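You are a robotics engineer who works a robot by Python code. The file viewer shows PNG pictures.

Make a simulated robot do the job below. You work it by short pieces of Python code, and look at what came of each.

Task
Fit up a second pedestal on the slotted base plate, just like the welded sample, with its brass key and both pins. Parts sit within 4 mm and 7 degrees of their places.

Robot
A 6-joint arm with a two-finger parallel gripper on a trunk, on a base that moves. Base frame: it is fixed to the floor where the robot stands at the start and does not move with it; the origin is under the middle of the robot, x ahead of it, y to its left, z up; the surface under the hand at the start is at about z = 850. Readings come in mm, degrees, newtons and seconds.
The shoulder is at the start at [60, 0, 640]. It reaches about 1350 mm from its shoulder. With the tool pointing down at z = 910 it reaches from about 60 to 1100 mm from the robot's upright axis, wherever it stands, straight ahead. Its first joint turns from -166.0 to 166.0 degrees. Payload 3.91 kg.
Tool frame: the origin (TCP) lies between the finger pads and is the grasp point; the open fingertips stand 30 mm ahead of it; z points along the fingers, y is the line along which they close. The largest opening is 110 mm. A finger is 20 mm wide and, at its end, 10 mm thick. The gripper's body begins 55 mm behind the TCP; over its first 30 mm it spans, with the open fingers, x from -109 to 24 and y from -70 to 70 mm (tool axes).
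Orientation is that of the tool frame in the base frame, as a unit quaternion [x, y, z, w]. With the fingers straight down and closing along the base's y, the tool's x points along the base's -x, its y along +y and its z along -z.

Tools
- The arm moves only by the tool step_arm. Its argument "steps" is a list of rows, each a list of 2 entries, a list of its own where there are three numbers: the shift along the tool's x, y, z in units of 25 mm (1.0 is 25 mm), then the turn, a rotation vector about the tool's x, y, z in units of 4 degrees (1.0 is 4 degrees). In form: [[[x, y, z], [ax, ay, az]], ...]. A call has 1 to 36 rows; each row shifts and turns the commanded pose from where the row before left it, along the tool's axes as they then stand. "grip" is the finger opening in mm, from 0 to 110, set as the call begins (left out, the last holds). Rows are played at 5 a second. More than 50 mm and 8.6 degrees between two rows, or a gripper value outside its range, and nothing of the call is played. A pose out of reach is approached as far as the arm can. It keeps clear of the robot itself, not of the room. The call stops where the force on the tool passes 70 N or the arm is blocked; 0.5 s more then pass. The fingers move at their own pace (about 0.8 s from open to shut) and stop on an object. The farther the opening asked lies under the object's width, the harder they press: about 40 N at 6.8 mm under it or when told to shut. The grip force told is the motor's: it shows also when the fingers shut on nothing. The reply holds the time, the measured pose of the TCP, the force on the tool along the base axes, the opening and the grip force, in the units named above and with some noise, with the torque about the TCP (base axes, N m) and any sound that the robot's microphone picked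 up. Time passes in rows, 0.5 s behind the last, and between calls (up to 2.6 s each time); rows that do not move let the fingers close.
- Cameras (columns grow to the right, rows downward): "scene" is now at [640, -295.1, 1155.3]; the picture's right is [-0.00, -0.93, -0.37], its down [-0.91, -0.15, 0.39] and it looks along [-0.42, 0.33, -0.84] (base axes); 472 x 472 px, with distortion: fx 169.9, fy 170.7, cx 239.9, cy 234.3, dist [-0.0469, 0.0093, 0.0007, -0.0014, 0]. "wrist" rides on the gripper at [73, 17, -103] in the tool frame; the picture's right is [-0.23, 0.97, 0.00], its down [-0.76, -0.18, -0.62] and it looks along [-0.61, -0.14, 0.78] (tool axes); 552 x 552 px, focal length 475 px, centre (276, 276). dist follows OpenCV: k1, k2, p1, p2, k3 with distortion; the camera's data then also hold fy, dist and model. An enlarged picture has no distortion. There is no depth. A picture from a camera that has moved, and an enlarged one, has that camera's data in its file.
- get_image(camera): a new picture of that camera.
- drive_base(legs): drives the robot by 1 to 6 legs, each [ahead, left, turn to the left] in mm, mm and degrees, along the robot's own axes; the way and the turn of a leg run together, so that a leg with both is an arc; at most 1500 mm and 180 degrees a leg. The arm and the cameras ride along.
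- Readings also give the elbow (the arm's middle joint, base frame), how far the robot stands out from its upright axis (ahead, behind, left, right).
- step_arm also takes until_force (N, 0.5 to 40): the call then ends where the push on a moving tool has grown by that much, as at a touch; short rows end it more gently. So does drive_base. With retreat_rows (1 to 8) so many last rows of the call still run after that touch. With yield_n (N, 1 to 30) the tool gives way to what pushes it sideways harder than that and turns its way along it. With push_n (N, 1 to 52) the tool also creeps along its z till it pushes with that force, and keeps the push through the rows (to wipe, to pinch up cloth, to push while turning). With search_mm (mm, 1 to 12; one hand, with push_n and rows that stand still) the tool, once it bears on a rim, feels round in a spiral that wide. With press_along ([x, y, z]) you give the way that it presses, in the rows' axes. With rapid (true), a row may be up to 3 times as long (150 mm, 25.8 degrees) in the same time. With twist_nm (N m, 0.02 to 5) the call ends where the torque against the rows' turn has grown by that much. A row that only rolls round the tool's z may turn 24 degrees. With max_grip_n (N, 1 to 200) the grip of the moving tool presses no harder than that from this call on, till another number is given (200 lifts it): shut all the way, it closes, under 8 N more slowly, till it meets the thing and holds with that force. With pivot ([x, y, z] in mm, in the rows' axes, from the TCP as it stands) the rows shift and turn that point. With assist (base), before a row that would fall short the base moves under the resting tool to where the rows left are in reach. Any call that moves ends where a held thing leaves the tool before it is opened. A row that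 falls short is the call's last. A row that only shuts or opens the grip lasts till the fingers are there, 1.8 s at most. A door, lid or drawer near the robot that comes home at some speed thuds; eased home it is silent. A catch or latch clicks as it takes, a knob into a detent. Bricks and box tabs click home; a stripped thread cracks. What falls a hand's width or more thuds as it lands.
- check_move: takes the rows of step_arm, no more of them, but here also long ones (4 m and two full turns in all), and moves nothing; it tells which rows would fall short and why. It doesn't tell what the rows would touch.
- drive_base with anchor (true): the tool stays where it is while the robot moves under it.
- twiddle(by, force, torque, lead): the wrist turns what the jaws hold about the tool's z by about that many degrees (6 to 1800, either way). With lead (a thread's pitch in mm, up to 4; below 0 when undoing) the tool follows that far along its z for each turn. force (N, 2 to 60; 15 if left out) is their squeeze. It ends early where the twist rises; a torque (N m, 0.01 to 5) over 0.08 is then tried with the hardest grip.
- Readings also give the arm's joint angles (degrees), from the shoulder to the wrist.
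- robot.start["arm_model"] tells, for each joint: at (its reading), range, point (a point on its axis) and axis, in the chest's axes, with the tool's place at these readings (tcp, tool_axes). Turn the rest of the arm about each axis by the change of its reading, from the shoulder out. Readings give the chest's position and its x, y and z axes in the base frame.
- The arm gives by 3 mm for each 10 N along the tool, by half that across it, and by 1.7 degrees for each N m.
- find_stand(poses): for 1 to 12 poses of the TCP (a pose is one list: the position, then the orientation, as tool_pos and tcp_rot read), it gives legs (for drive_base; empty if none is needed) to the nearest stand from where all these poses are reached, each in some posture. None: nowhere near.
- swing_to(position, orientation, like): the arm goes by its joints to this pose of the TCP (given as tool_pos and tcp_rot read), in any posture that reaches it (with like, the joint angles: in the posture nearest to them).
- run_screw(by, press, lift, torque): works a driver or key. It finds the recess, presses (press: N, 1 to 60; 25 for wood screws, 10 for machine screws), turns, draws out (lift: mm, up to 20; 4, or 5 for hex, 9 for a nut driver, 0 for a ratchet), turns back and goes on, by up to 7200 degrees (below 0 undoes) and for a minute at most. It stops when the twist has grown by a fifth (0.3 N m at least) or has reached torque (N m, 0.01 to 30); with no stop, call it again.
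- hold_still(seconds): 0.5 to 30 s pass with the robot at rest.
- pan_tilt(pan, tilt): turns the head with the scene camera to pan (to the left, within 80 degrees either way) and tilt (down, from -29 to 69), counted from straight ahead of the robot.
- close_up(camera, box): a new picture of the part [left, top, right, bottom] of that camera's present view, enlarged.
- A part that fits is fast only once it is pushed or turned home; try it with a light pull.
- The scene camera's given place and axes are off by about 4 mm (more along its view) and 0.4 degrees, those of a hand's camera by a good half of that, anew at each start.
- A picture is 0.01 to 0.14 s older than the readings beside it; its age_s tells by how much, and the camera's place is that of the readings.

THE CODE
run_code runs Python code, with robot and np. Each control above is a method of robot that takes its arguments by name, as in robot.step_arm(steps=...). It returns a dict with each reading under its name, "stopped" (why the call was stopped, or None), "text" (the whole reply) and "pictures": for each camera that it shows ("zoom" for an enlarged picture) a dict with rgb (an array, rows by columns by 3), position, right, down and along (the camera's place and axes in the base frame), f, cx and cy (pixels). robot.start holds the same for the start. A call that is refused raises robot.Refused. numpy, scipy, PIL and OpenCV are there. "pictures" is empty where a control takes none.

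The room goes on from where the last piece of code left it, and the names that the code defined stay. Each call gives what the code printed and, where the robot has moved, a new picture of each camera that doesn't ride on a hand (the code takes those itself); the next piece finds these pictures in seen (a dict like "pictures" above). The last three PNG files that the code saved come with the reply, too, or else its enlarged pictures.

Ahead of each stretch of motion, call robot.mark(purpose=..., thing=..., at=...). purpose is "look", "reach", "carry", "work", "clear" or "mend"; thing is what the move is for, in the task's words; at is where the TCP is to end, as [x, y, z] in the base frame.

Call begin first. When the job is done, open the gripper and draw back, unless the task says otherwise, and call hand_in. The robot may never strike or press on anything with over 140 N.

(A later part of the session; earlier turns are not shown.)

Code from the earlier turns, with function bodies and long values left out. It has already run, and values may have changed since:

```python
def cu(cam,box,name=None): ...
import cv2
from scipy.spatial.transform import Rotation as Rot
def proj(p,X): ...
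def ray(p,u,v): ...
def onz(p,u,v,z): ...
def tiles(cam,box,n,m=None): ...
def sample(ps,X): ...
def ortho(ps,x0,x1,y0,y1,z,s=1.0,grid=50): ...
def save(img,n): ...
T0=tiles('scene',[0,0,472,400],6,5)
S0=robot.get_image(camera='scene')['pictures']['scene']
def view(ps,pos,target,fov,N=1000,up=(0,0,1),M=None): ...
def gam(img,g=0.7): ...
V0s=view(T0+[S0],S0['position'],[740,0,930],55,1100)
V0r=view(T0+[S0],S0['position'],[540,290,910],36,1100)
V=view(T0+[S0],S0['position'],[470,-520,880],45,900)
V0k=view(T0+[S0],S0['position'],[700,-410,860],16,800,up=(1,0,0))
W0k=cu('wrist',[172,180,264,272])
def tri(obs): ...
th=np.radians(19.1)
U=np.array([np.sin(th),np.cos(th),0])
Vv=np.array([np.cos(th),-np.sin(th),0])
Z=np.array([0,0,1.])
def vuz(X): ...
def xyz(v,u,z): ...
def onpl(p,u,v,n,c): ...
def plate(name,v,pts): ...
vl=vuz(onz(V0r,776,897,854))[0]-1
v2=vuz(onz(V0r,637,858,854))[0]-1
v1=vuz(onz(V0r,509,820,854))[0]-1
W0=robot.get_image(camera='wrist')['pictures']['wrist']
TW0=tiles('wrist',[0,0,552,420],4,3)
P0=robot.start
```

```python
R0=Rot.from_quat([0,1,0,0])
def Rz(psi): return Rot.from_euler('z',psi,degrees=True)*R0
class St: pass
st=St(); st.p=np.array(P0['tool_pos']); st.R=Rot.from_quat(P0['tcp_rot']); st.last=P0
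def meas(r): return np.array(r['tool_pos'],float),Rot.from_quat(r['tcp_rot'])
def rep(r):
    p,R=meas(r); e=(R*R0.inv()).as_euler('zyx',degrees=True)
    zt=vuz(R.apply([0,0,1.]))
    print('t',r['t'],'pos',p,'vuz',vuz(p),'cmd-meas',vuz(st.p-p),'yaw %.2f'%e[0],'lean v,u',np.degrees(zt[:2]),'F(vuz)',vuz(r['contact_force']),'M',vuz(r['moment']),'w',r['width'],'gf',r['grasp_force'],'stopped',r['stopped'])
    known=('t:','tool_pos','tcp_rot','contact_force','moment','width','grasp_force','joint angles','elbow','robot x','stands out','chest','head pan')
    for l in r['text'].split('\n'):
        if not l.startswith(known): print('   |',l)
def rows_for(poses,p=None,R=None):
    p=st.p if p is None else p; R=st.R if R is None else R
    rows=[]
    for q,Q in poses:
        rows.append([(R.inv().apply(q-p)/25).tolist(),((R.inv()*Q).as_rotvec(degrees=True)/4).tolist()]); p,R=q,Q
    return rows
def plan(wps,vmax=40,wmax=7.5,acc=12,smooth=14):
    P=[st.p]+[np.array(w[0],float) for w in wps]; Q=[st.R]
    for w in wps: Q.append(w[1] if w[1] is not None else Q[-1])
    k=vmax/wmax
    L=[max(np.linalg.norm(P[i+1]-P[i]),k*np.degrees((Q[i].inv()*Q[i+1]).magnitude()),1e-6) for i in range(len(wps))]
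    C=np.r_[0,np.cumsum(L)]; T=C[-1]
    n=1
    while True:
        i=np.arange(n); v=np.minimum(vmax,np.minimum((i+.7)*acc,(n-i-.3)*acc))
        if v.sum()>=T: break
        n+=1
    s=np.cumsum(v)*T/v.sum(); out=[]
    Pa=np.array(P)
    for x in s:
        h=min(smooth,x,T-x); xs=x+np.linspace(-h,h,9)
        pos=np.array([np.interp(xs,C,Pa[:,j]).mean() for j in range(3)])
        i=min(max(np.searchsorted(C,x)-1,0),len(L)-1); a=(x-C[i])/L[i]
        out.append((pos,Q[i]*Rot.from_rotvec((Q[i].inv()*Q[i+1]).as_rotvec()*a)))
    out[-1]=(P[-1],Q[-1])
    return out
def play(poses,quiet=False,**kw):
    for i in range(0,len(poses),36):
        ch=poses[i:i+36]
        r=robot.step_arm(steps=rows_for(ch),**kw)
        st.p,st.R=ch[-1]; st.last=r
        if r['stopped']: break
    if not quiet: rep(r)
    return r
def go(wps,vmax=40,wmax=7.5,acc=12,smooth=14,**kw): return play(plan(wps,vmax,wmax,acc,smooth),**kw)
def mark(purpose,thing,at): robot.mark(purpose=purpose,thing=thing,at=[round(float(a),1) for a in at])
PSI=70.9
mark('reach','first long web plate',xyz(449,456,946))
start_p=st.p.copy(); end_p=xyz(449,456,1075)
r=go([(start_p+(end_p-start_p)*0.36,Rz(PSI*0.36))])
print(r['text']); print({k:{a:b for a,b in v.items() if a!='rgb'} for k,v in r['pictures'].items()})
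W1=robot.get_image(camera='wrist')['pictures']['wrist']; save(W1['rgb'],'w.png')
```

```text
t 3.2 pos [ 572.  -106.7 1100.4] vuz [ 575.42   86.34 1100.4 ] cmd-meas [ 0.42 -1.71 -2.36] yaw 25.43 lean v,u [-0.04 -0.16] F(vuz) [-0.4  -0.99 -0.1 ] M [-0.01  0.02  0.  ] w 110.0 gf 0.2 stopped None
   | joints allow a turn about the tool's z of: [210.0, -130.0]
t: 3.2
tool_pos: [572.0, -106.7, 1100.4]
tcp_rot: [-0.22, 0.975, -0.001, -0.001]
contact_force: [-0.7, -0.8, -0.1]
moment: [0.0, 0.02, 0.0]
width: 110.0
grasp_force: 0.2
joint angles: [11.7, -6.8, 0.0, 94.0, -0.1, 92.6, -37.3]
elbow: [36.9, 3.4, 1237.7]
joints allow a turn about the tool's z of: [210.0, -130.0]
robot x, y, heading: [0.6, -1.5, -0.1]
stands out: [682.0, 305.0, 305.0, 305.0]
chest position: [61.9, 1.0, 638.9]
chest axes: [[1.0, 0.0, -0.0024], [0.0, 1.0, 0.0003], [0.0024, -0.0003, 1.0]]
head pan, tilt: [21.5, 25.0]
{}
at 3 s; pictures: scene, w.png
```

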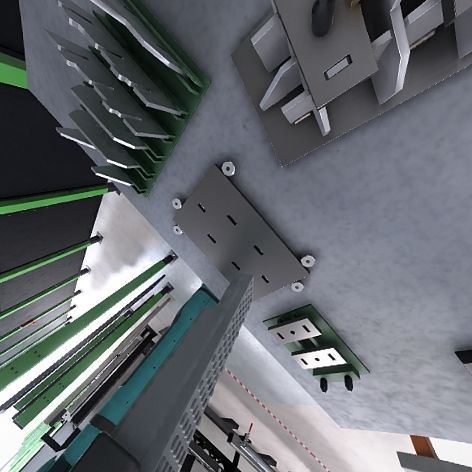

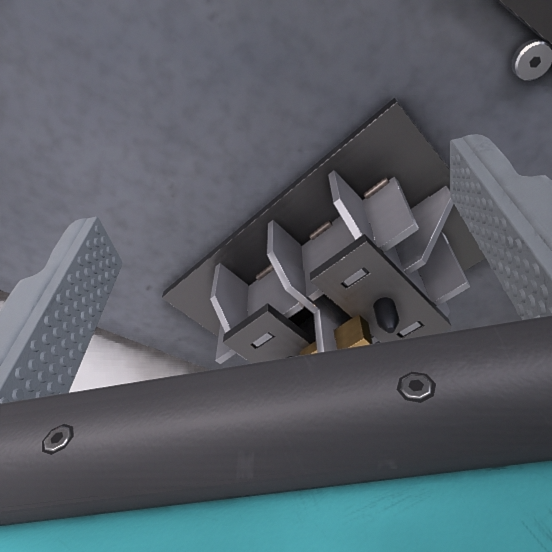

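```python
import time
def snap(ns=(6,5),nw=(4,3)):
    t=time.time()
    S=robot.get_image(camera='scene')['pictures']['scene']; W=robot.get_image(camera='wrist')['pictures']['wrist']
    d=dict(S=S,W=W,TS=tiles('scene',[0,0,472,400],*ns),TW=tiles('wrist',[0,0,552,420],*nw))
    print('snap',round(time.time()-t,1),'s; spread S',np.ptp([p['position'] for p in d['TS']+[S]],axis=0),'W',np.ptp([p['position'] for p in d['TW']+[W]],axis=0))
    return d
N={0:dict(S=S0,W=W0,TS=T0,TW=TW0)}
N[1]=snap()
def vw(n,c,target,fov,Np=1000,up=(0,0,1),M=None):
    d=N[n] if not isinstance(n,dict) else n
    v=view(d['T'+c]+[d[c]],d[c]['position'],target,fov,Np,up,M); v['cam']=c; v['full']=d[c]
    return v
for n in (0,1):
  for c in 'SW': print({a:b for a,b in N[n][c].items() if a in('position','right','down','along')})
V1s=vw(1,'W',[730,-30,900],44,1100); save(gam(V1s['rgb']),'a.png')
V1b=vw(1,'S',[416,-6,858],52,1100); save(gam(V1b['rgb']),'b.png')
V1r=vw(1,'S',[540,290,900],46,1100); save(gam(V1r['rgb']),'c.png')
```

```text
snap 24.1 s; spread S [0. 0. 0.] W [0. 0. 0.]
{'position': array([ 640. , -295.1, 1155.3]), 'right': array([-0.  , -0.93, -0.37]), 'down': array([-0.91, -0.15,  0.39]), 'along': array([-0.42,  0.33, -0.84])}
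{'position': array([ 497.9, -311.3, 1214.3]), 'right': array([0.23, 0.97, 0.  ]), 'down': array([ 0.76, -0.18,  0.62]), 'along': array([ 0.61, -0.14, -0.78])}
{'position': array([ 619.7,  -45.8, 1143.1]), 'right': array([ 0.4 , -0.84, -0.37]), 'down': array([-0.75, -0.53,  0.39]), 'along': array([-0.52,  0.12, -0.84])}
{'position': array([ 499.3, -121.8, 1203.1]), 'right': array([-0.21,  0.98, -0.  ]), 'down': array([0.76, 0.17, 0.62]), 'along': array([ 0.61,  0.13, -0.78])}
at 3 s; pictures: a.png, b.png, c.png
```

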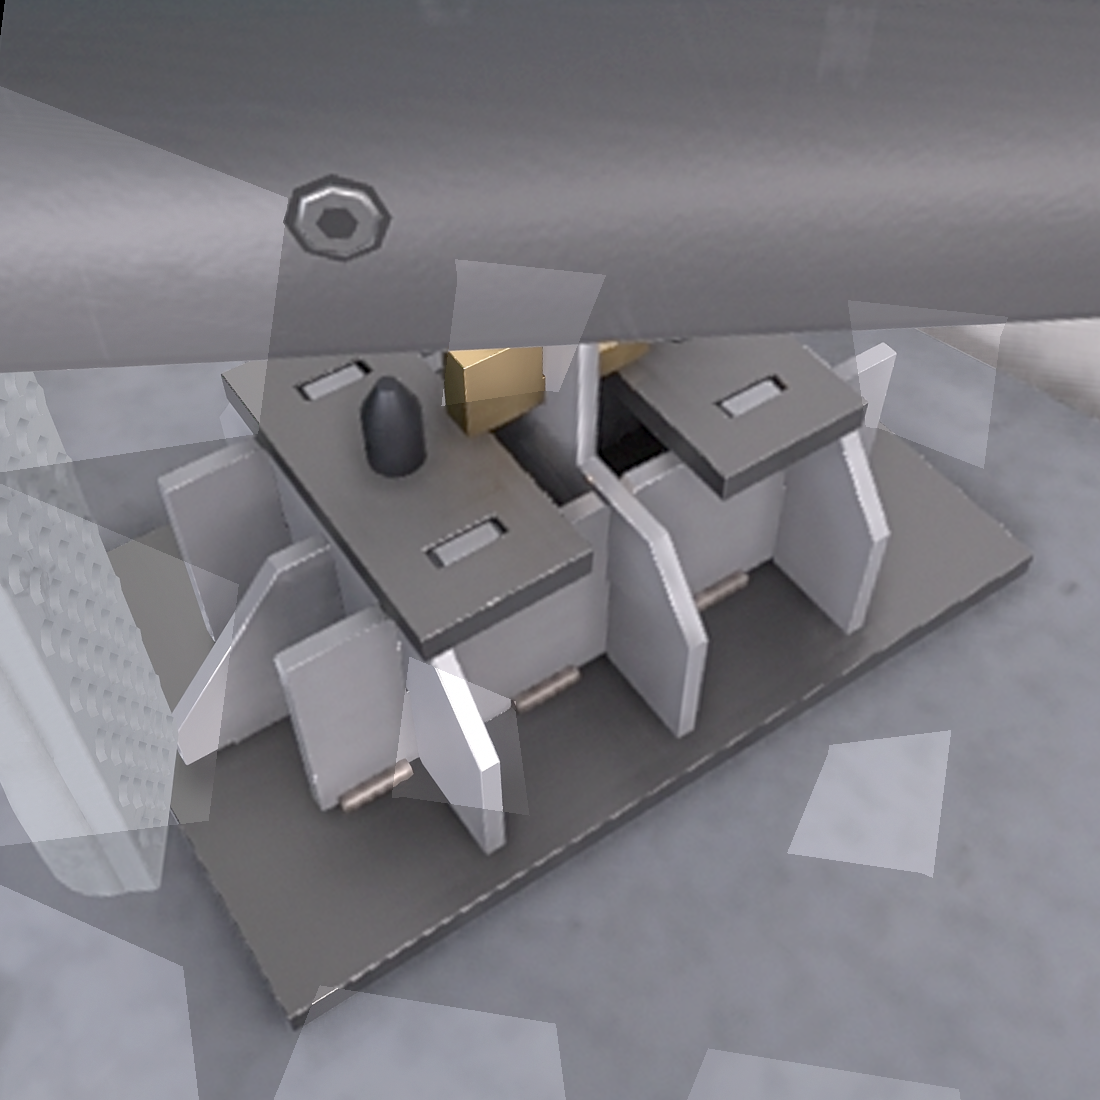

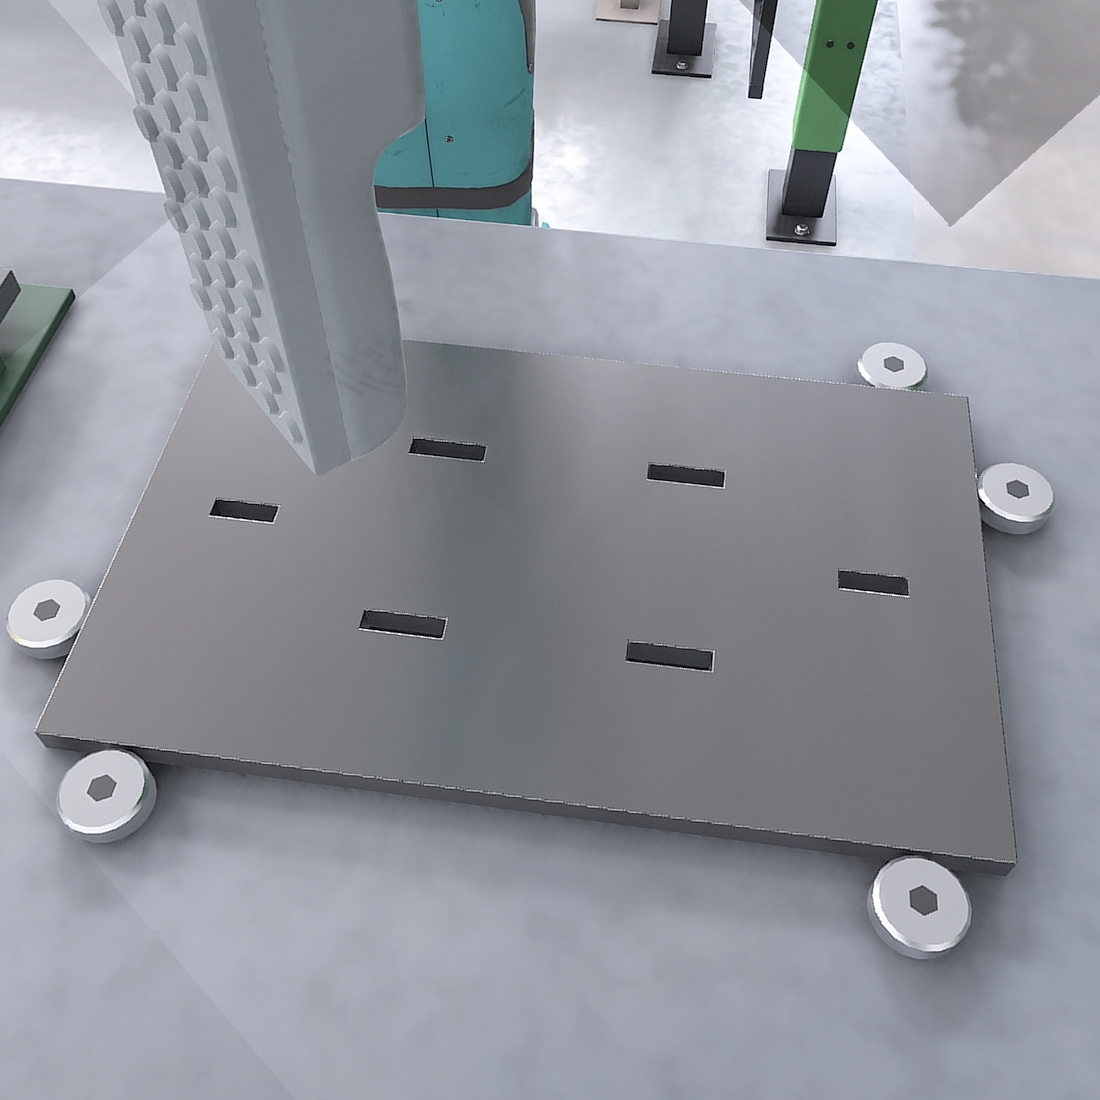

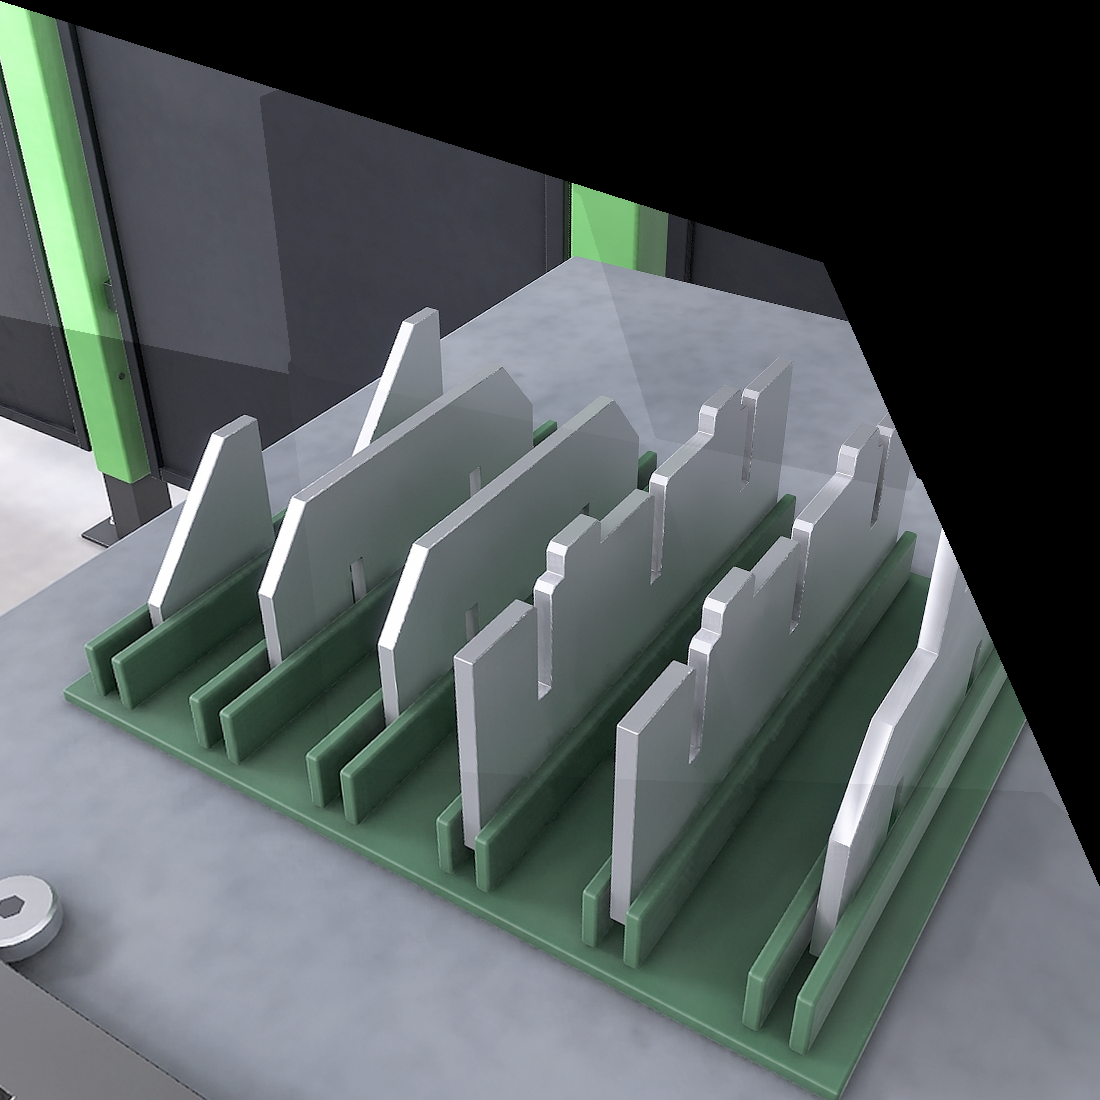

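```python
def normtile(p,full):
    H,W=p['rgb'].shape[:2]
    g=(np.arange(24)+.5)/24
    uu,vv=np.meshgrid(g*W,g*H)
    X=p['position']+300*(p['along']+((uu-p['cx'])/p['f'])[...,None]*p['right']+((vv-p['cy'])/p['f'])[...,None]*p['down'])
    uv,z=proj(full,X); S=full['rgb'].shape[0]
    ok=(uv.min(-1)>1)&(uv.max(-1)<S-1)
    a=cv2.remap(cv2.GaussianBlur(full['rgb'],(0,0),1.5),uv[...,0].astype(np.float32)-.5,uv[...,1].astype(np.float32)-.5,cv2.INTER_LINEAR)[ok].astype(float)
    b=cv2.resize(p['rgb'],(24,24),interpolation=cv2.INTER_AREA)[ok].astype(float)
    p['gain']=np.median((a+1)/(b+1),axis=0) if ok.sum()>10 else np.ones(3)
def sample(ps,X):
    img=np.zeros(X.shape[:2]+(3,),np.float32); best=np.full(X.shape[:2],-1e9)
    Xs=X[::max(1,X.shape[0]//60),::max(1,X.shape[1]//60)]
    for p in ps:
        H,W=p['rgb'].shape[:2]
        uv,z=proj(p,Xs)
        if not ((z>0)&(uv[...,0]>-60)&(uv[...,0]<W+60)&(uv[...,1]>-60)&(uv[...,1]<H+60)).any(): continue
        uv,z=proj(p,X); uv=uv-0.5
        m=np.minimum(np.minimum(uv[...,0],W-1-uv[...,0]),np.minimum(uv[...,1],H-1-uv[...,1]))
        sc=m+(1000 if 'gain' in p else 0)
        ok=(z>0)&(m>0)&(sc>best)
        if not ok.any(): continue
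        im=cv2.remap(p['rgb'],uv[...,0].astype(np.float32),uv[...,1].astype(np.float32),cv2.INTER_CUBIC)
        img[ok]=im[ok]*p.get('gain',1); best[ok]=sc[ok]
    return np.clip(img,0,255).astype(np.uint8)
def normall(d):
    for c in 'SW':
        for p in d['T'+c]: normtile(p,d[c])
    return d
for n in N: normall(N[n])
p1=start_p+(end_p-start_p)*0.68
r=go([(p1,Rz(PSI*0.68))])
N[2]=normall(snap())
save(N[2]['W']['rgb'],'w.png')
```

```text
t 5.4 pos [ 571.9   90.4 1088.7] vuz [ 510.84  272.56 1088.7 ] cmd-meas [ 1.59 -2.25 -2.18] yaw 48.05 lean v,u [ 0.07 -0.41] F(vuz) [2.02 0.28 0.5 ] M [-0.04 -0.01  0.01] w 110.0 gf 0.0 stopped None
   | joints allow a turn about the tool's z of: [210.0, -130.0]
snap 25.3 s; spread S [0. 0. 0.] W [0. 0. 0.]
at 5 s; pictures: scene, w.png
```

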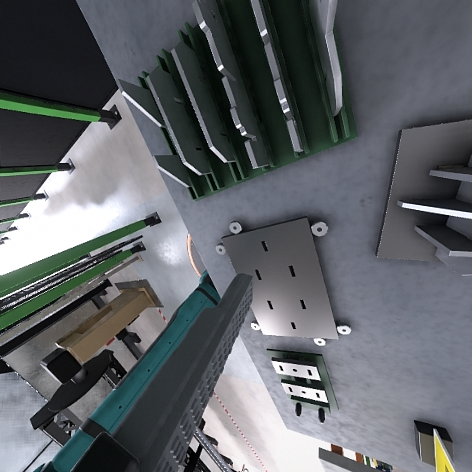

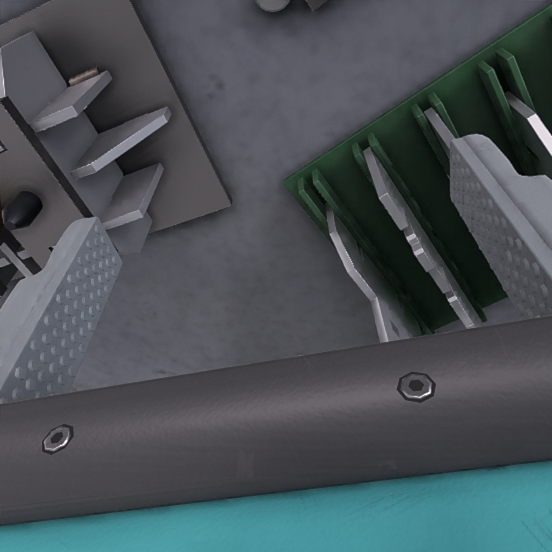

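```python
V=cu('scene',[400,400,472,472]); save(V['rgb'],'a.png')
def orth(n,c,v0,v1,u0,u1,z,s=3,fix=None):
    d=N[n]
    vs=v1-(np.arange(int((v1-v0)*s))+.5)/s; us=u1-(np.arange(int((u1-u0)*s))+.5)/s
    X=vs[:,None,None]*Vv+us[None,:,None]*U+z*Z
    ps=d['T'+c]+[d[c]]
    if fix: ps=[fix(p,c) for p in ps]
    return sample(ps,X)
ims=[gam(orth(n,'S',270,580,-40,380,858,2.4)) for n in (0,1,2)]
save(np.vstack(ims[:2]),'b.png'); save(np.vstack([ims[2],gam(orth(2,'W',470,780,60,480,858,2.4))]),'c.png')
```

```text
at 5 s; pictures: a.png, b.png, c.png
```

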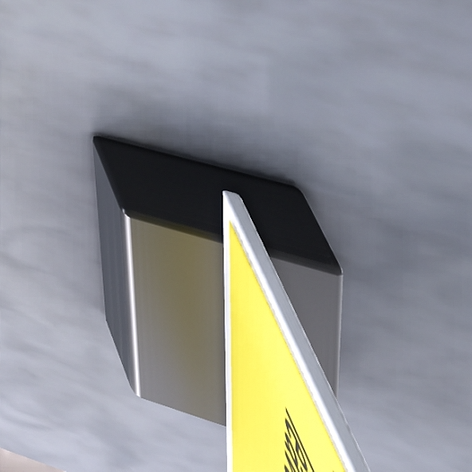

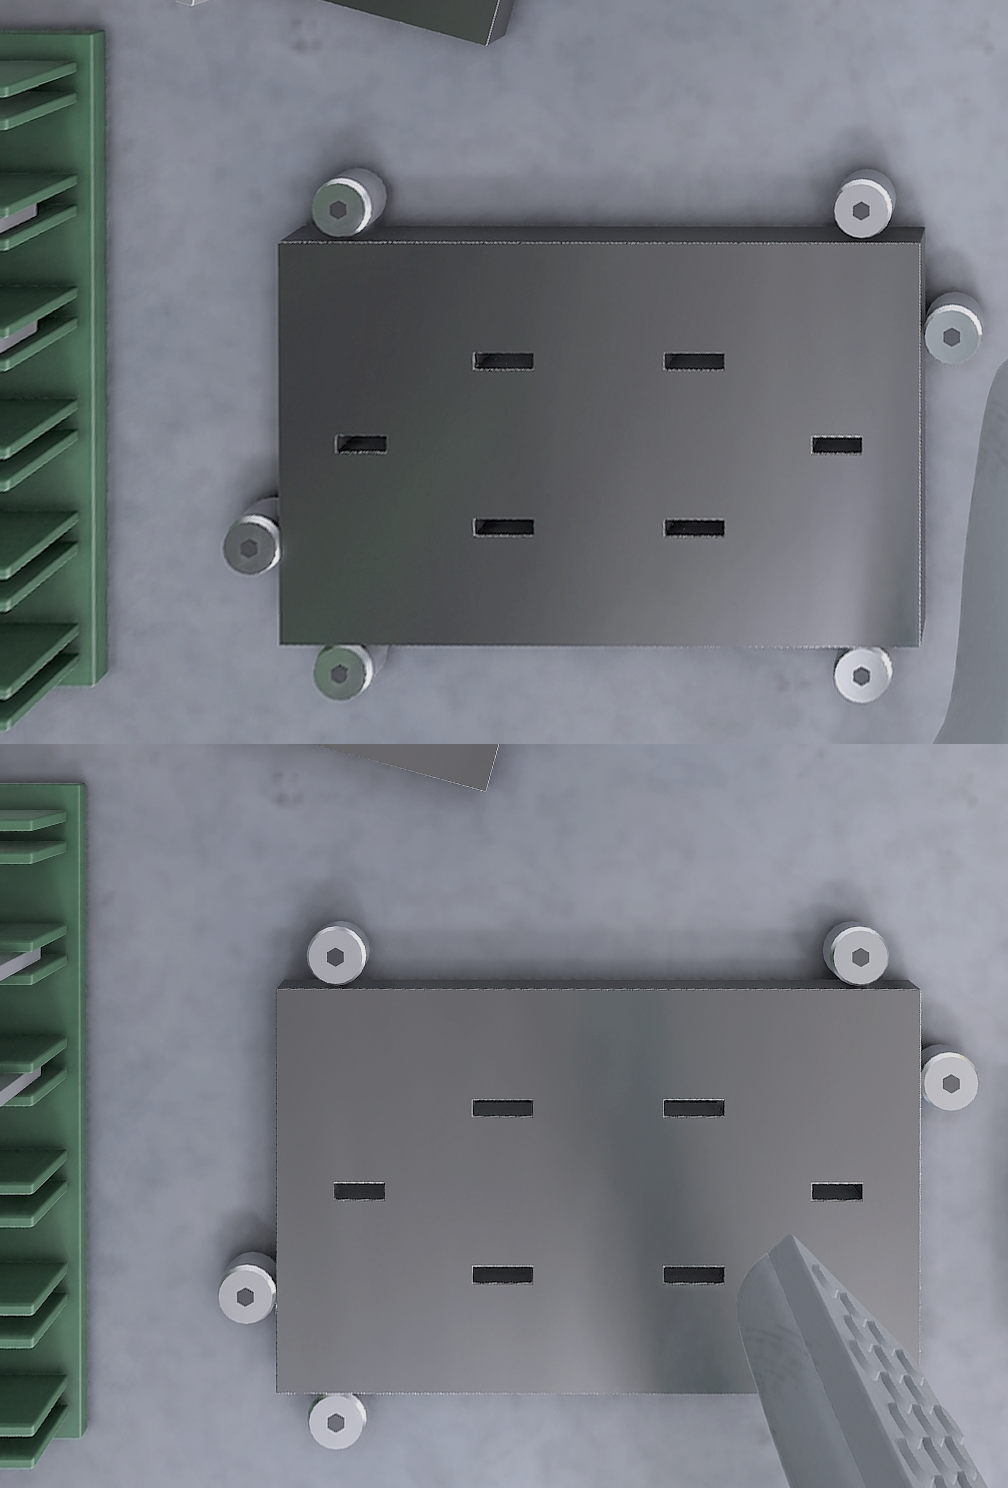

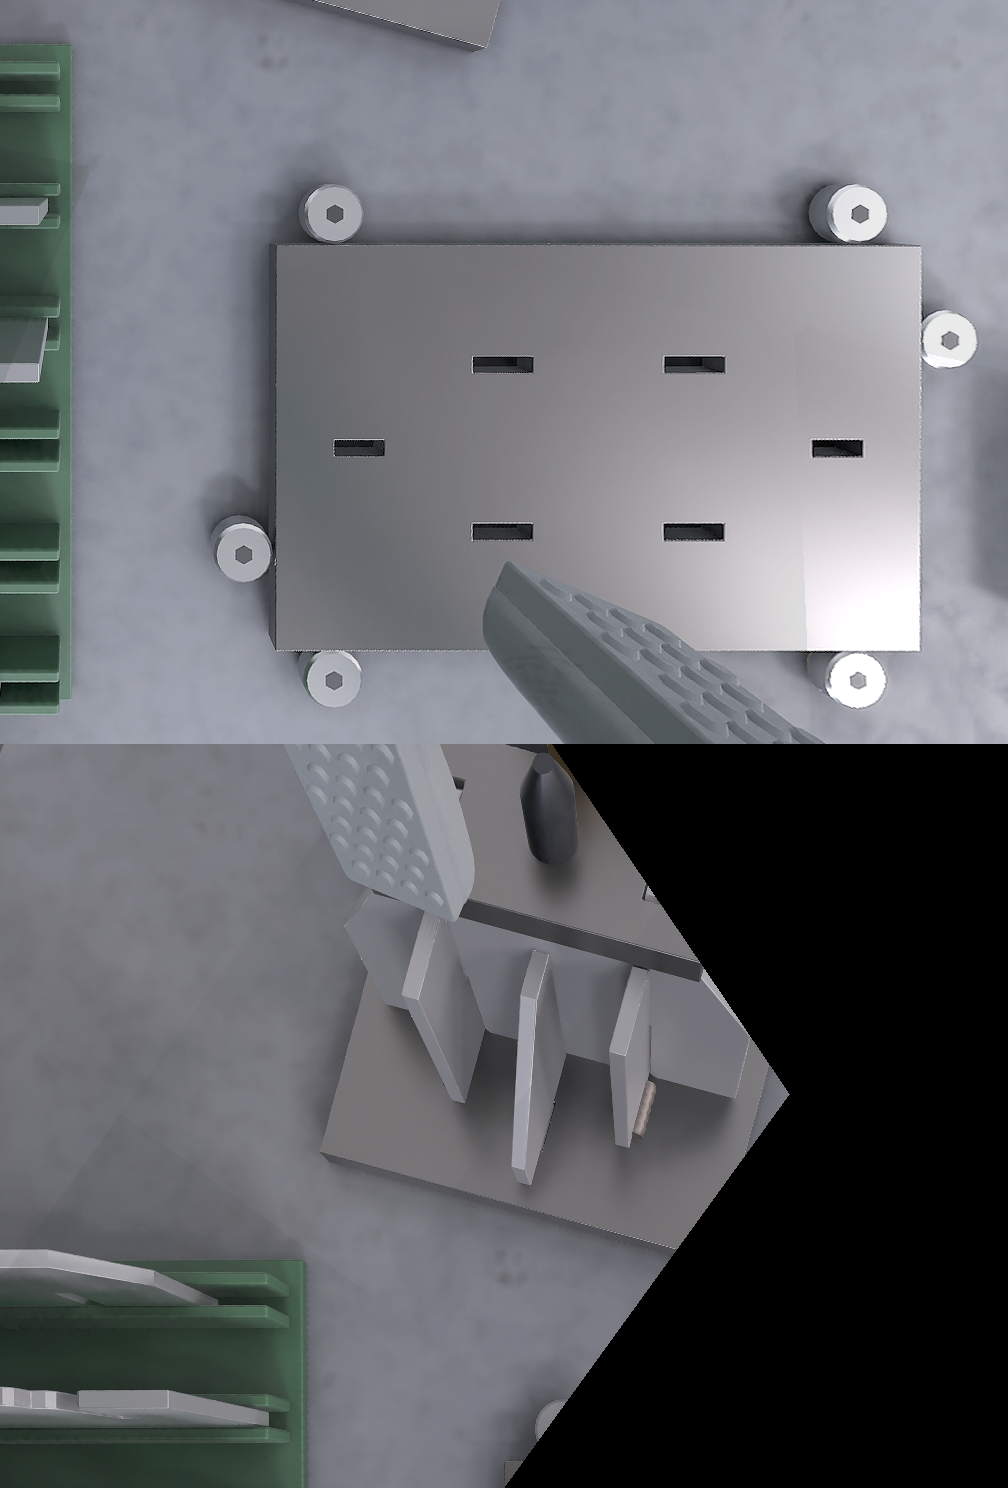

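```python
r=go([(xyz(449,454,1045),Rz(PSI))],grip=26)
N[3]=normall(snap())
save(N[3]['W']['rgb'],'w.png')
print(r['text'])
```

```text
t 8.1 pos [ 571.6  283.1 1049.5] vuz [ 447.5   454.55 1049.5 ] cmd-meas [ 1.5  -0.55 -4.5 ] yaw 70.78 lean v,u [ 0.25 -0.04] F(vuz) [-0.94 -0.64  0.  ] M [ 0.   -0.01  0.02] w 25.6 gf 0.0 stopped None
   | joints allow a turn about the tool's z of: [210.0, -130.0]
snap 25.8 s; spread S [0. 0. 0.] W [0. 0. 0.]
t: 8.1
tool_pos: [571.6, 283.1, 1049.5]
tcp_rot: [-0.579, 0.815, -0.002, 0.001]
contact_force: [-1.1, -0.3, 0.0]
moment: [0.0, -0.01, 0.02]
width: 25.6
grasp_force: 0.0
joint angles: [-29.0, -1.4, 0.0, 93.9, -0.1, 87.2, -41.8]
elbow: [87.3, 19.7, 1233.5]
joints allow a turn about the tool's z of: [210.0, -130.0]
robot x, y, heading: [0.6, -1.5, -0.1]
stands out: [632.0, 305.0, 403.0, 305.0]
chest position: [62.1, 0.2, 639.8]
chest axes: [[1.0, 0.0, -0.0027], [0.0, 1.0, -0.0009], [0.0027, 0.0009, 1.0]]
head pan, tilt: [21.5, 25.0]
at 8 s; pictures: scene, w.png
```

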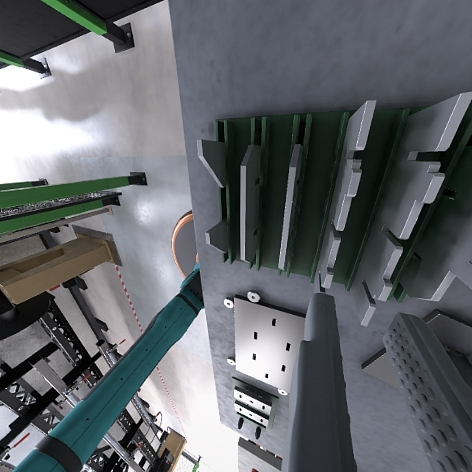

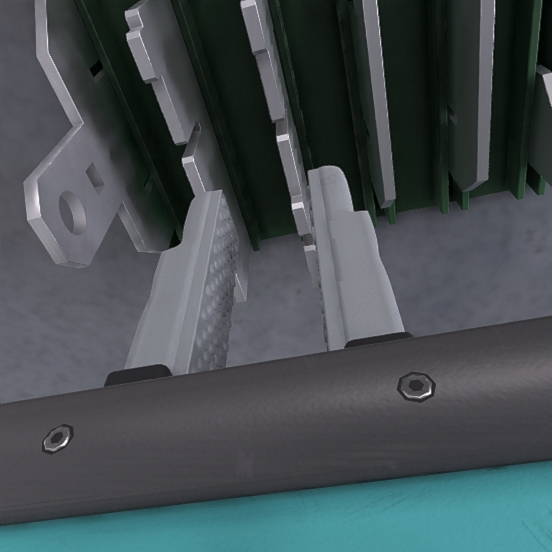

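```python
V2r=vw(2,'S',xyz(430,420,900),72,1200,up=U); save(gam(V2r['rgb']),'a.png')
V3r=vw(3,'S',xyz(430,465,900),84,1200,up=U); save(gam(V3r['rgb']),'b.png')
V3w=vw(3,'W',xyz(455,470,900),62,1200,up=U,M=900); save(gam(V3w['rgb']),'c.png')
```

```text
at 8 s; pictures: a.png, b.png, c.png
```

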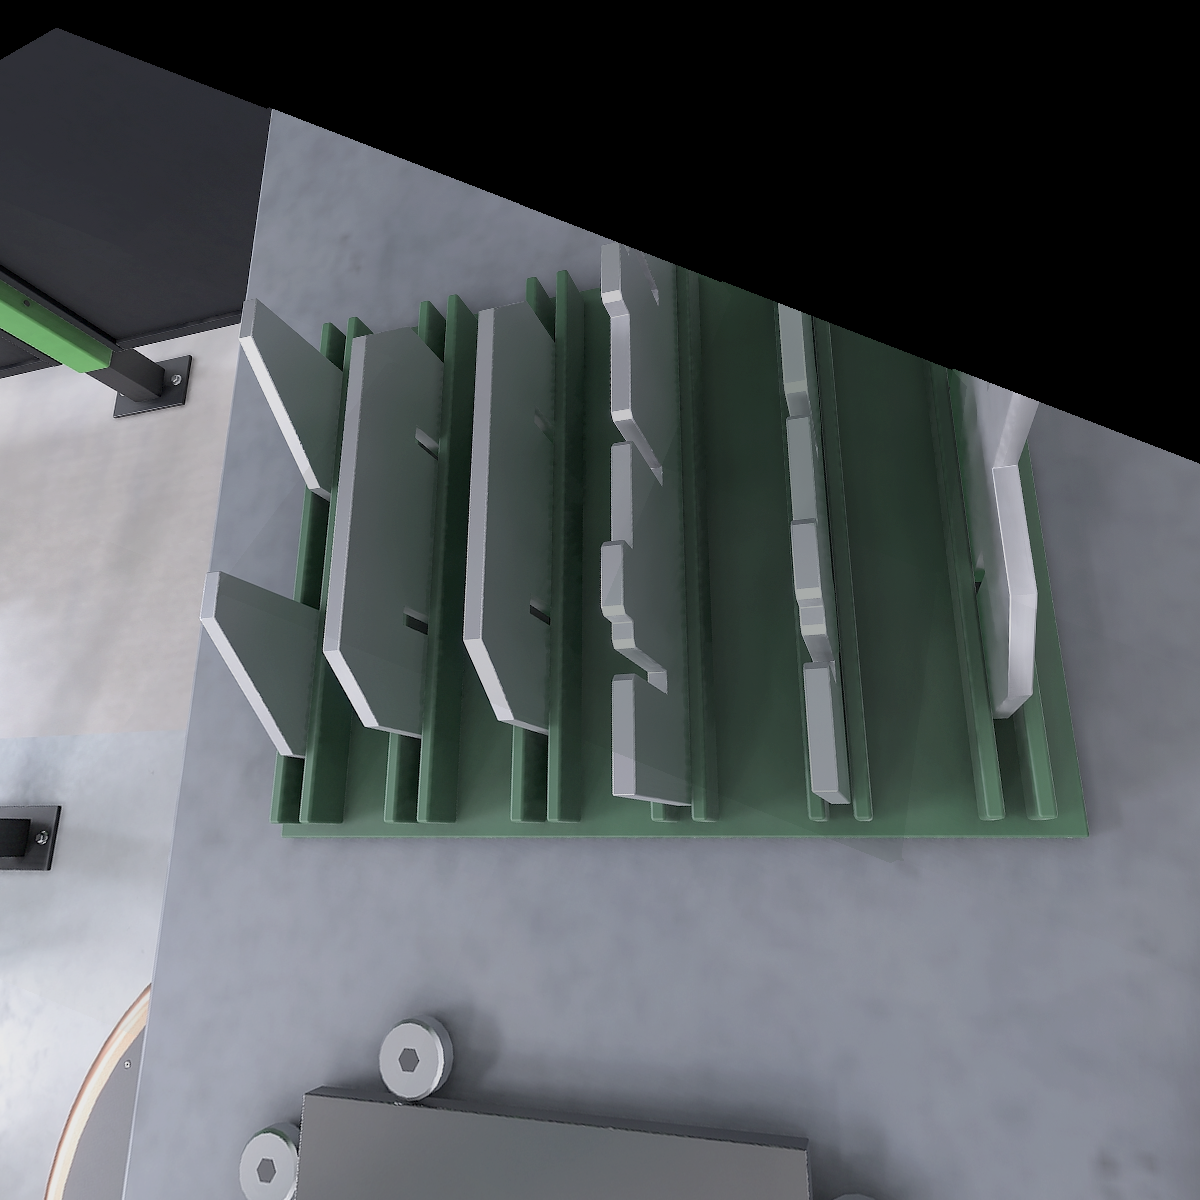

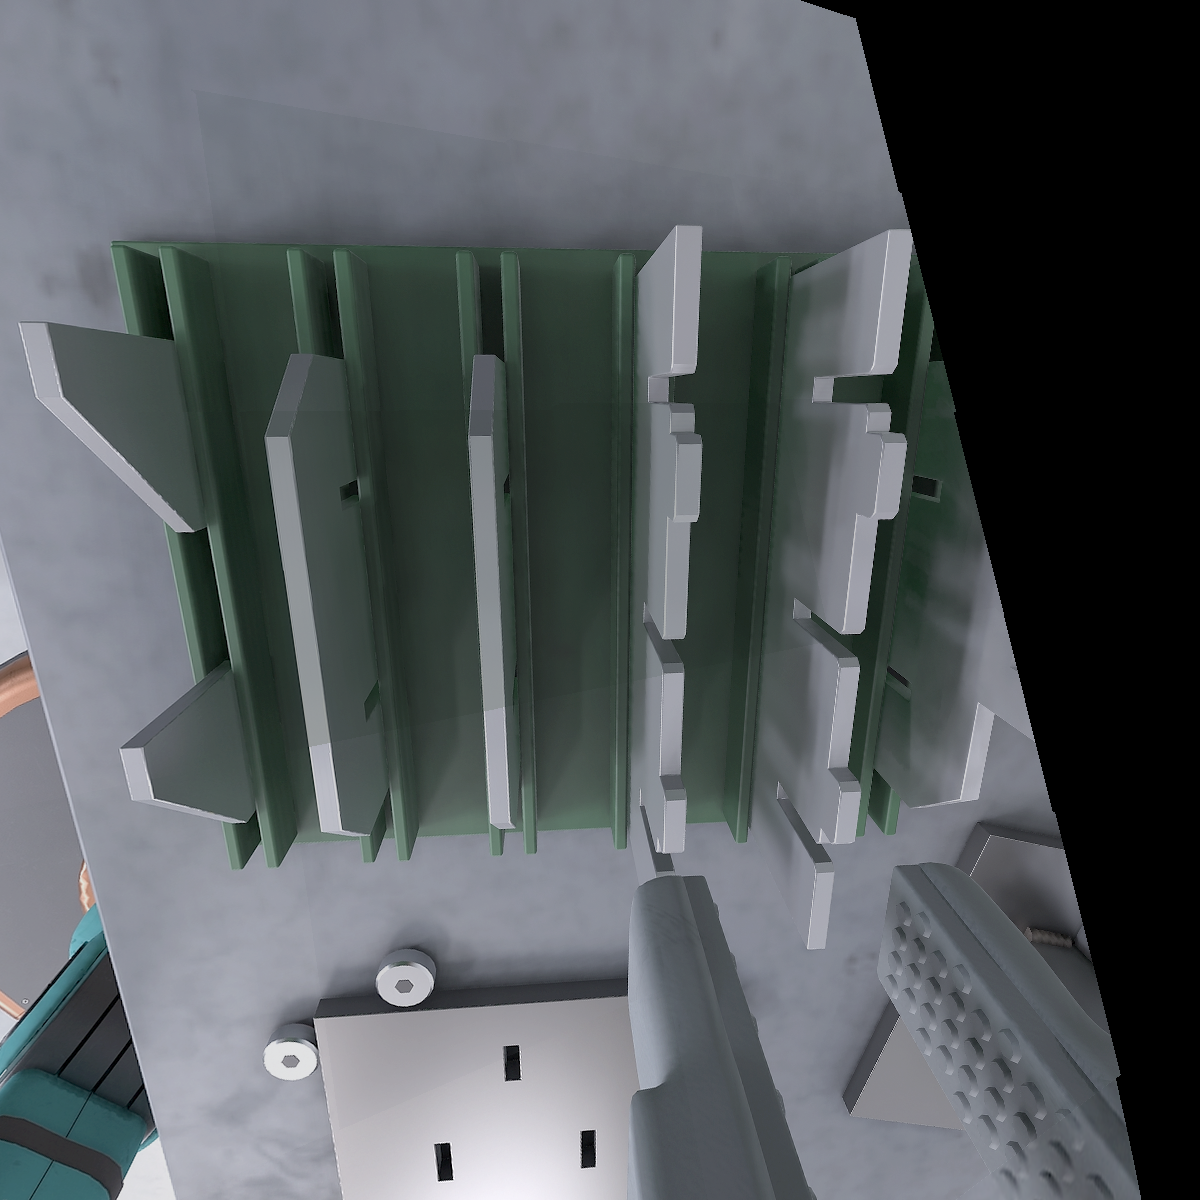

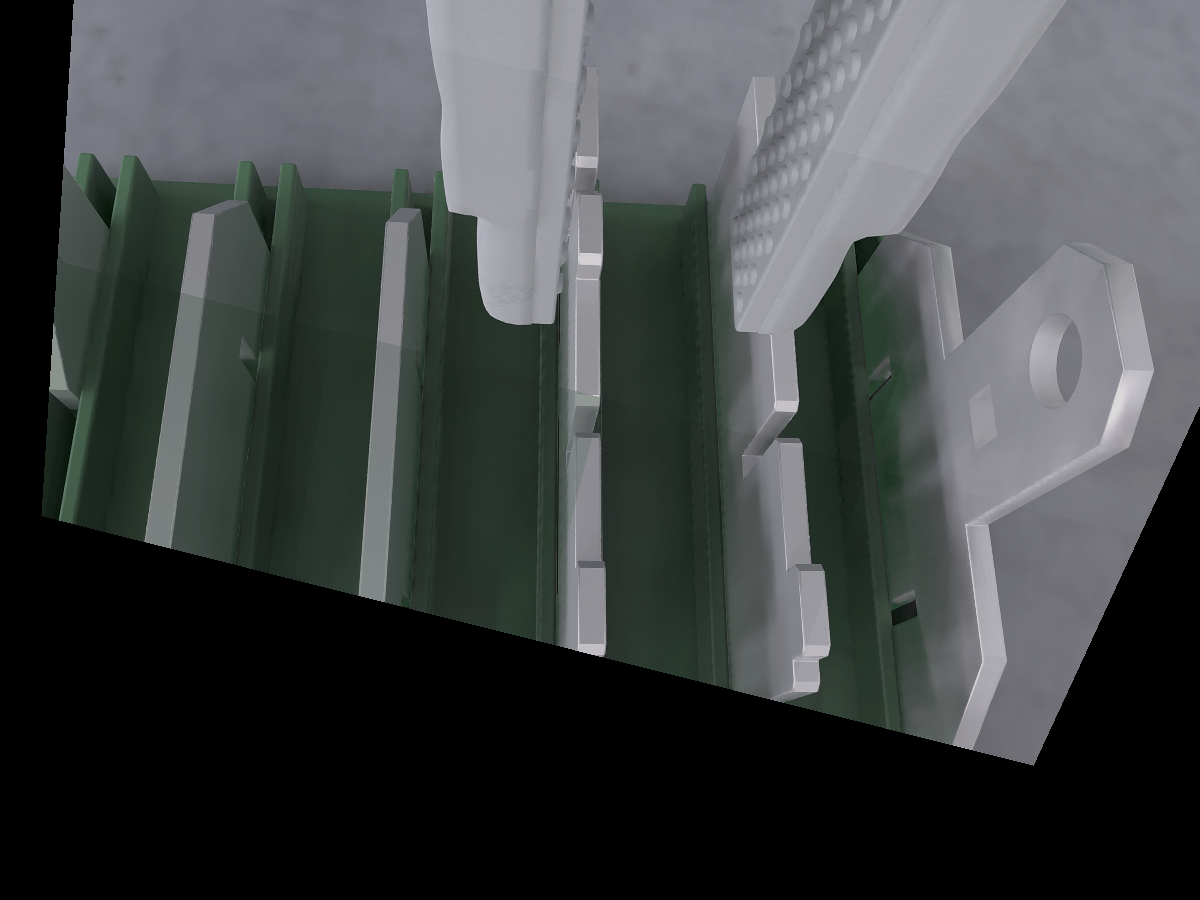

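```python
from scipy.optimize import least_squares
def camR(p):
    M=np.stack([p['right'],p['down'],p['along']],1); u,s,vt=np.linalg.svd(M); return u@vt
OBS=[]
def ob(name,n,c,view,u,v):
    d=ray(view,u,v); OBS.append((name,n,c,camR(N[n][c]).T@d))
def obo(name,n,c,px,py,v1=580,u1=380,s=2.4,z=858):
    X=xyz(v1-py/s,u1-px/s,z); d=X-N[n][c]['position']; OBS.append((name,n,c,camR(N[n][c]).T@(d/np.linalg.norm(d))))
for n,off,D in [(0,0,dict(A=(338,209.5),B=(861,210.5),C=(951.5,337),D=(249,548.5),E=(339,674),F=(861,676),s1=(503,361),s2=(694.5,361),s3=(503,527),s4=(694.5,527.5),g1=(361,443.5),g2=(837,444.5),c1=(279,243),c2=(920,243),c3=(919,646),c4=(280,644),sc1=(487,45))),
 (1,744,dict(A=(336,957),B=(860.5,957),C=(951,1083.5),D=(245,1297),E=(335.5,1422.5),s1=(502.5,1108),s2=(694,1108.5),s3=(502.5,1274.5),s4=(694,1275),g1=(359.5,1191),g2=(837,1191.5),c1=(277,989.5),c2=(920,989.5),c4=(276.5,1392.5),sc1=(486,791))),
 (2,0,dict(A=(335,214),B=(860,214),C=(950,340.5),D=(243.5,554.5),E=(334,680.5),F=(858,681),s1=(502.5,364.5),s2=(694.5,364.5),s3=(502,531.5),s4=(694,532),g1=(359,447.5),g2=(837.5,448.5),c1=(277,245),c2=(921,246),c3=(920,650),c4=(276,650),sc1=(487,47)))]:
    for k,(a,b) in D.items(): obo(k,n,'S',a,b-off)
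VS={'0r':(0,'S',V0r),'1r':(1,'S',V1r),'2r':(2,'S',V2r),'3r':(3,'S',V3r),'3w':(3,'W',V3w),'0s':(0,'S',V0s),'1s':(1,'W',V1s),'0k':(0,'S',V0k),'0w':(0,'W',W0k)}
PT={'w1a+':{'0r':(509,604),'1r':(472,663),'2r':(636,796)},'w1a-':{'0r':(495,602),'1r':(455,657),'2r':(613,795)},
'w1b+':{'0r':(748,434),'1r':(794,361),'3r':(702,226),'3w':(597,67)},
'w2a+':{'0r':(641,635),'1r':(637,734),'2r':(839,793),'3r':(826,948)},'w2a-':{'0r':(626,632),'1r':(617,726),'2r':(814,793),'3r':(807,949)},
'w2b-':{'3r':(887,230),'3w':(753,77)},'w2b+':{'0r':(857,452),'3w':(774,78),'3r':(911,230)},
'r1a+':{'0r':(345,533),'1r':(305,503),'2r':(338,652),'3r':(330,744)},'r1a-':{'1r':(292,499),'2r':(324,651),'3r':(309,746)},
'r1b+':{'2r':(366,336),'3r':(288,436),'3w':(214,214)},'r1b-':{'2r':(354,338),'3r':(265,436),'3w':(192,213)},
'r2a+':{'0r':(455,558),'1r':(428,549),'2r':(482,640),'3r':(505,707)},'r2a-':{'2r':(464,639),'3r':(484,709)},
'r2b+':{'2r':(494,309),'3r':(492,435),'3w':(408,223)},'r2b-':{'2r':(479,310),'3r':(469,435),'3w':(386,222)},
'gAs':{'0r':(266,494),'1r':(224,436),'2r':(215,619),'3r':(152,799)},'gAb':{'0r':(291,484),'1r':(258,419),'2r':(220,573),'3r':(142,747)},
'gBs':{'0r':(414,420),'1r':(413,322),'2r':(252,338),'3r':(60,398)},'gBb':{'0r':(433,414),'1r':(438,310),'2r':(258,299),'3r':(47,322)},
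'rk':{'0r':(813,922),'1r':(838,1092),'2r':(1088,835)},
'sc1':{'1s':(292,1018),'0s':(160,820),'3r':(850,1113)},'sc2':{'0s':(948,1013),'1s':(1032,557)},
'scap1':{'0s':(333,626),'1s':(422,643)},'scap2':{'0s':(478,654),'1s':(592,553)},'scap3':{'0s':(611,680),'1s':(724,483)},'scap4':{'0s':(777,711),'1s':(867,404)},
'slug':{'0s':(537,883),'1s':(695,729)},'srib':{'0s':(735,930),'1s':(863,626)},
'D':{'3r':(404.5,986)},'E':{'3r':(290,1061)},'g1':{'3r':(512.5,1063)},'s1':{'3r':(588,1149)},'s3':{'3r':(444,1162)},
}
for i,(a,b) in enumerate([((331,139),(423,450)),((258,202),(465,396)),((394,371),(326,319)),((467,308),(284,374)),((345,399),(332,259)),((529,642),(121,126)),((597,580),(81,183)),((188,254),(473,297))]): PT['k%d'%i]={'0k':a,'0w':b}
for k,D in PT.items():
    for vk,q in D.items(): ob(k,*VS[vk],*q)
for k,q in {'w2a+':(169,1391),'w2a-':(167,1408),'rk':(303,1261)}.items(): obo(k,2,'W',q[0],q[1]-744,780,480)
names=sorted({o[0] for o in OBS}); ix={k:i for i,k in enumerate(names)}
def campose(n,c,cal,dn=None):
    p=N[n][c]; R=camR(p); o=p['position']+R@cal[c][:3]; R=R@Rot.from_rotvec(cal[c][3:6],degrees=True).as_matrix()
    if dn is not None:
        Q=Rot.from_rotvec(dn[3:],degrees=True).as_matrix(); ctr=(N[n]['S']['position']+N[n]['W']['position'])/2
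        o=ctr+Q@(o-ctr)+dn[:3]; R=Q@R
    return o,R
def tri2(obs,cal):
    A=np.zeros((3,3)); b=np.zeros(3)
    for _,n,c,d in obs:
        o,R=campose(n,c,cal); d=R@d; M=np.eye(3)-np.outer(d,d); A+=M; b+=M@o
    return np.linalg.solve(A,b)
cal0={'S':np.zeros(6),'W':np.zeros(6)}
X0=np.array([tri2([o for o in OBS if o[0]==k],cal0) for k in names])
def res(x):
    cal={'S':x[:6],'W':x[6:12]}; dn=x[12:36].reshape(4,6); X=x[36:].reshape(-1,3)
    cp={(n,c):campose(n,c,cal,dn[n]) for n in range(4) for c in 'SW'}; out=[]
    for k,n,c,d in OBS:
        o,R=cp[n,c]; e=R.T@(X[ix[k]]-o); out+=list((e/np.linalg.norm(e)-d)/0.001)
    return np.r_[out,x[:12]/np.array([4,4,4,.4,.4,.4,2.5,2.5,2.5,.25,.25,.25]),(dn/np.array([.2,.2,.2,.03,.03,.03])).ravel()]
sol=least_squares(res,np.r_[np.zeros(36),X0.ravel()],loss='soft_l1')
x=sol.x; sd=np.sqrt(np.diag(np.linalg.inv(sol.jac.T@sol.jac)))
print(x[:6],sd[:6]); print(x[6:12],sd[6:12]); print(x[12:36].reshape(4,6))
rr=np.linalg.norm(sol.fun[:3*len(OBS)].reshape(-1,3),axis=1); print('rms mrad',np.sqrt((rr**2).mean()),[(OBS[i][:3],round(rr[i],1)) for i in np.argsort(-rr)[:8]])
XP=dict(zip(names,x[36:].reshape(-1,3)))
for k in names: print(k,vuz(XP[k]))
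CAL={'S':x[:6].copy(),'W':x[6:12].copy()}
```

```text
[-2.34 -3.8  -3.53 -0.18  0.07 -0.45] [2.07 1.81 2.75 0.09 0.09 0.18]
[ 6.22 -3.47 -0.77 -0.27 -0.63 -0.05] [1.84 2.47 2.26 0.2  0.2  0.18]
[[ 0.02 -0.03  0.08  0.01  0.01 -0.02]
 [-0.04  0.02 -0.11 -0.04  0.    0.01]
 [ 0.    0.09  0.08  0.02 -0.01  0.01]
 [ 0.01 -0.08 -0.05  0.   -0.   -0.  ]]
rms mrad 11.246961174224438 [(('r2a+', 3, 'S'), np.float64(100.9)), (('r2a-', 2, 'S'), np.float64(63.3)), (('r1a+', 3, 'S'), np.float64(51.0)), (('r1a-', 3, 'S'), np.float64(25.3)), (('r1a+', 2, 'S'), np.float64(24.4)), (('r2a+', 2, 'S'), np.float64(22.8)), (('r1a-', 1, 'S'), np.float64(21.0)), (('r1a-', 2, 'S'), np.float64(20.0))]
A [491.44 244.81 857.7 ]
B [493.3   24.24 857.74]
C [440.39 -14.28 857.69]
D [347.95 281.87 857.98]
E [295.   243.39 857.77]
F [296.61  22.84 857.55]
c1 [478.   269.21 858.39]
c2 [480.08  -0.75 858.16]
c3 [310.69  -1.75 858.51]
c4 [307.84 268.16 857.98]
g1 [393.53 233.91 858.6 ]
g2 [394.92  33.43 858.27]
gAb [304.2  438.21 925.51]
gAs [304.28 422.52 925.85]
gBb [303.56 543.41 925.62]
gBs [303.41 527.31 926.36]
k0 [ 821.62 -133.78  871.47]
k1 [ 811.08 -128.35  871.82]
k2 [ 799.74 -149.13  871.86]
k3 [ 810.1  -154.85  871.59]
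k4 [ 799.56 -149.44  855.99]
k5 [ 782.32 -180.98  852.87]
k6 [ 792.66 -186.93  852.53]
k7 [ 811.43 -128.47  844.99]
r1a+ [346.7  417.88 913.49]
r1a- [330.88 421.24 899.72]
r1b+ [351.72 519.03 925.11]
r1b- [346.54 519.05 925.12]
r2a+ [397.24 417.54 913.98]
r2a- [388.07 419.8  871.77]
r2b+ [399.71 519.42 924.96]
r2b- [394.27 519.45 925.34]
rk [562.18 356.58 853.58]
s1 [428.88 174.17 858.54]
s2 [429.49  93.74 858.34]
s3 [358.85 173.66 858.55]
s4 [359.26  93.16 858.24]
sc1 [562.01 182.12 858.31]
sc2 [821.84 111.19 860.48]
scap1 [631.18 195.28 938.18]
scap2 [679.02 182.35 938.16]
scap3 [720.27 171.38 937.87]
scap4 [768.46 157.91 939.06]
slug [697.62 155.17 861.06]
srib [761.42 137.77 861.65]
w1a+ [449.18 364.83 933.24]
w1a- [443.17 365.21 932.42]
w1b+ [447.51 564.49 933.26]
w2a+ [497.21 365.09 933.32]
w2a- [491.56 365.17 933.19]
w2b+ [495.4  565.03 932.9 ]
w2b- [489.46 564.71 933.58]
at 8 s; pictures: none, as the robot has not moved
```

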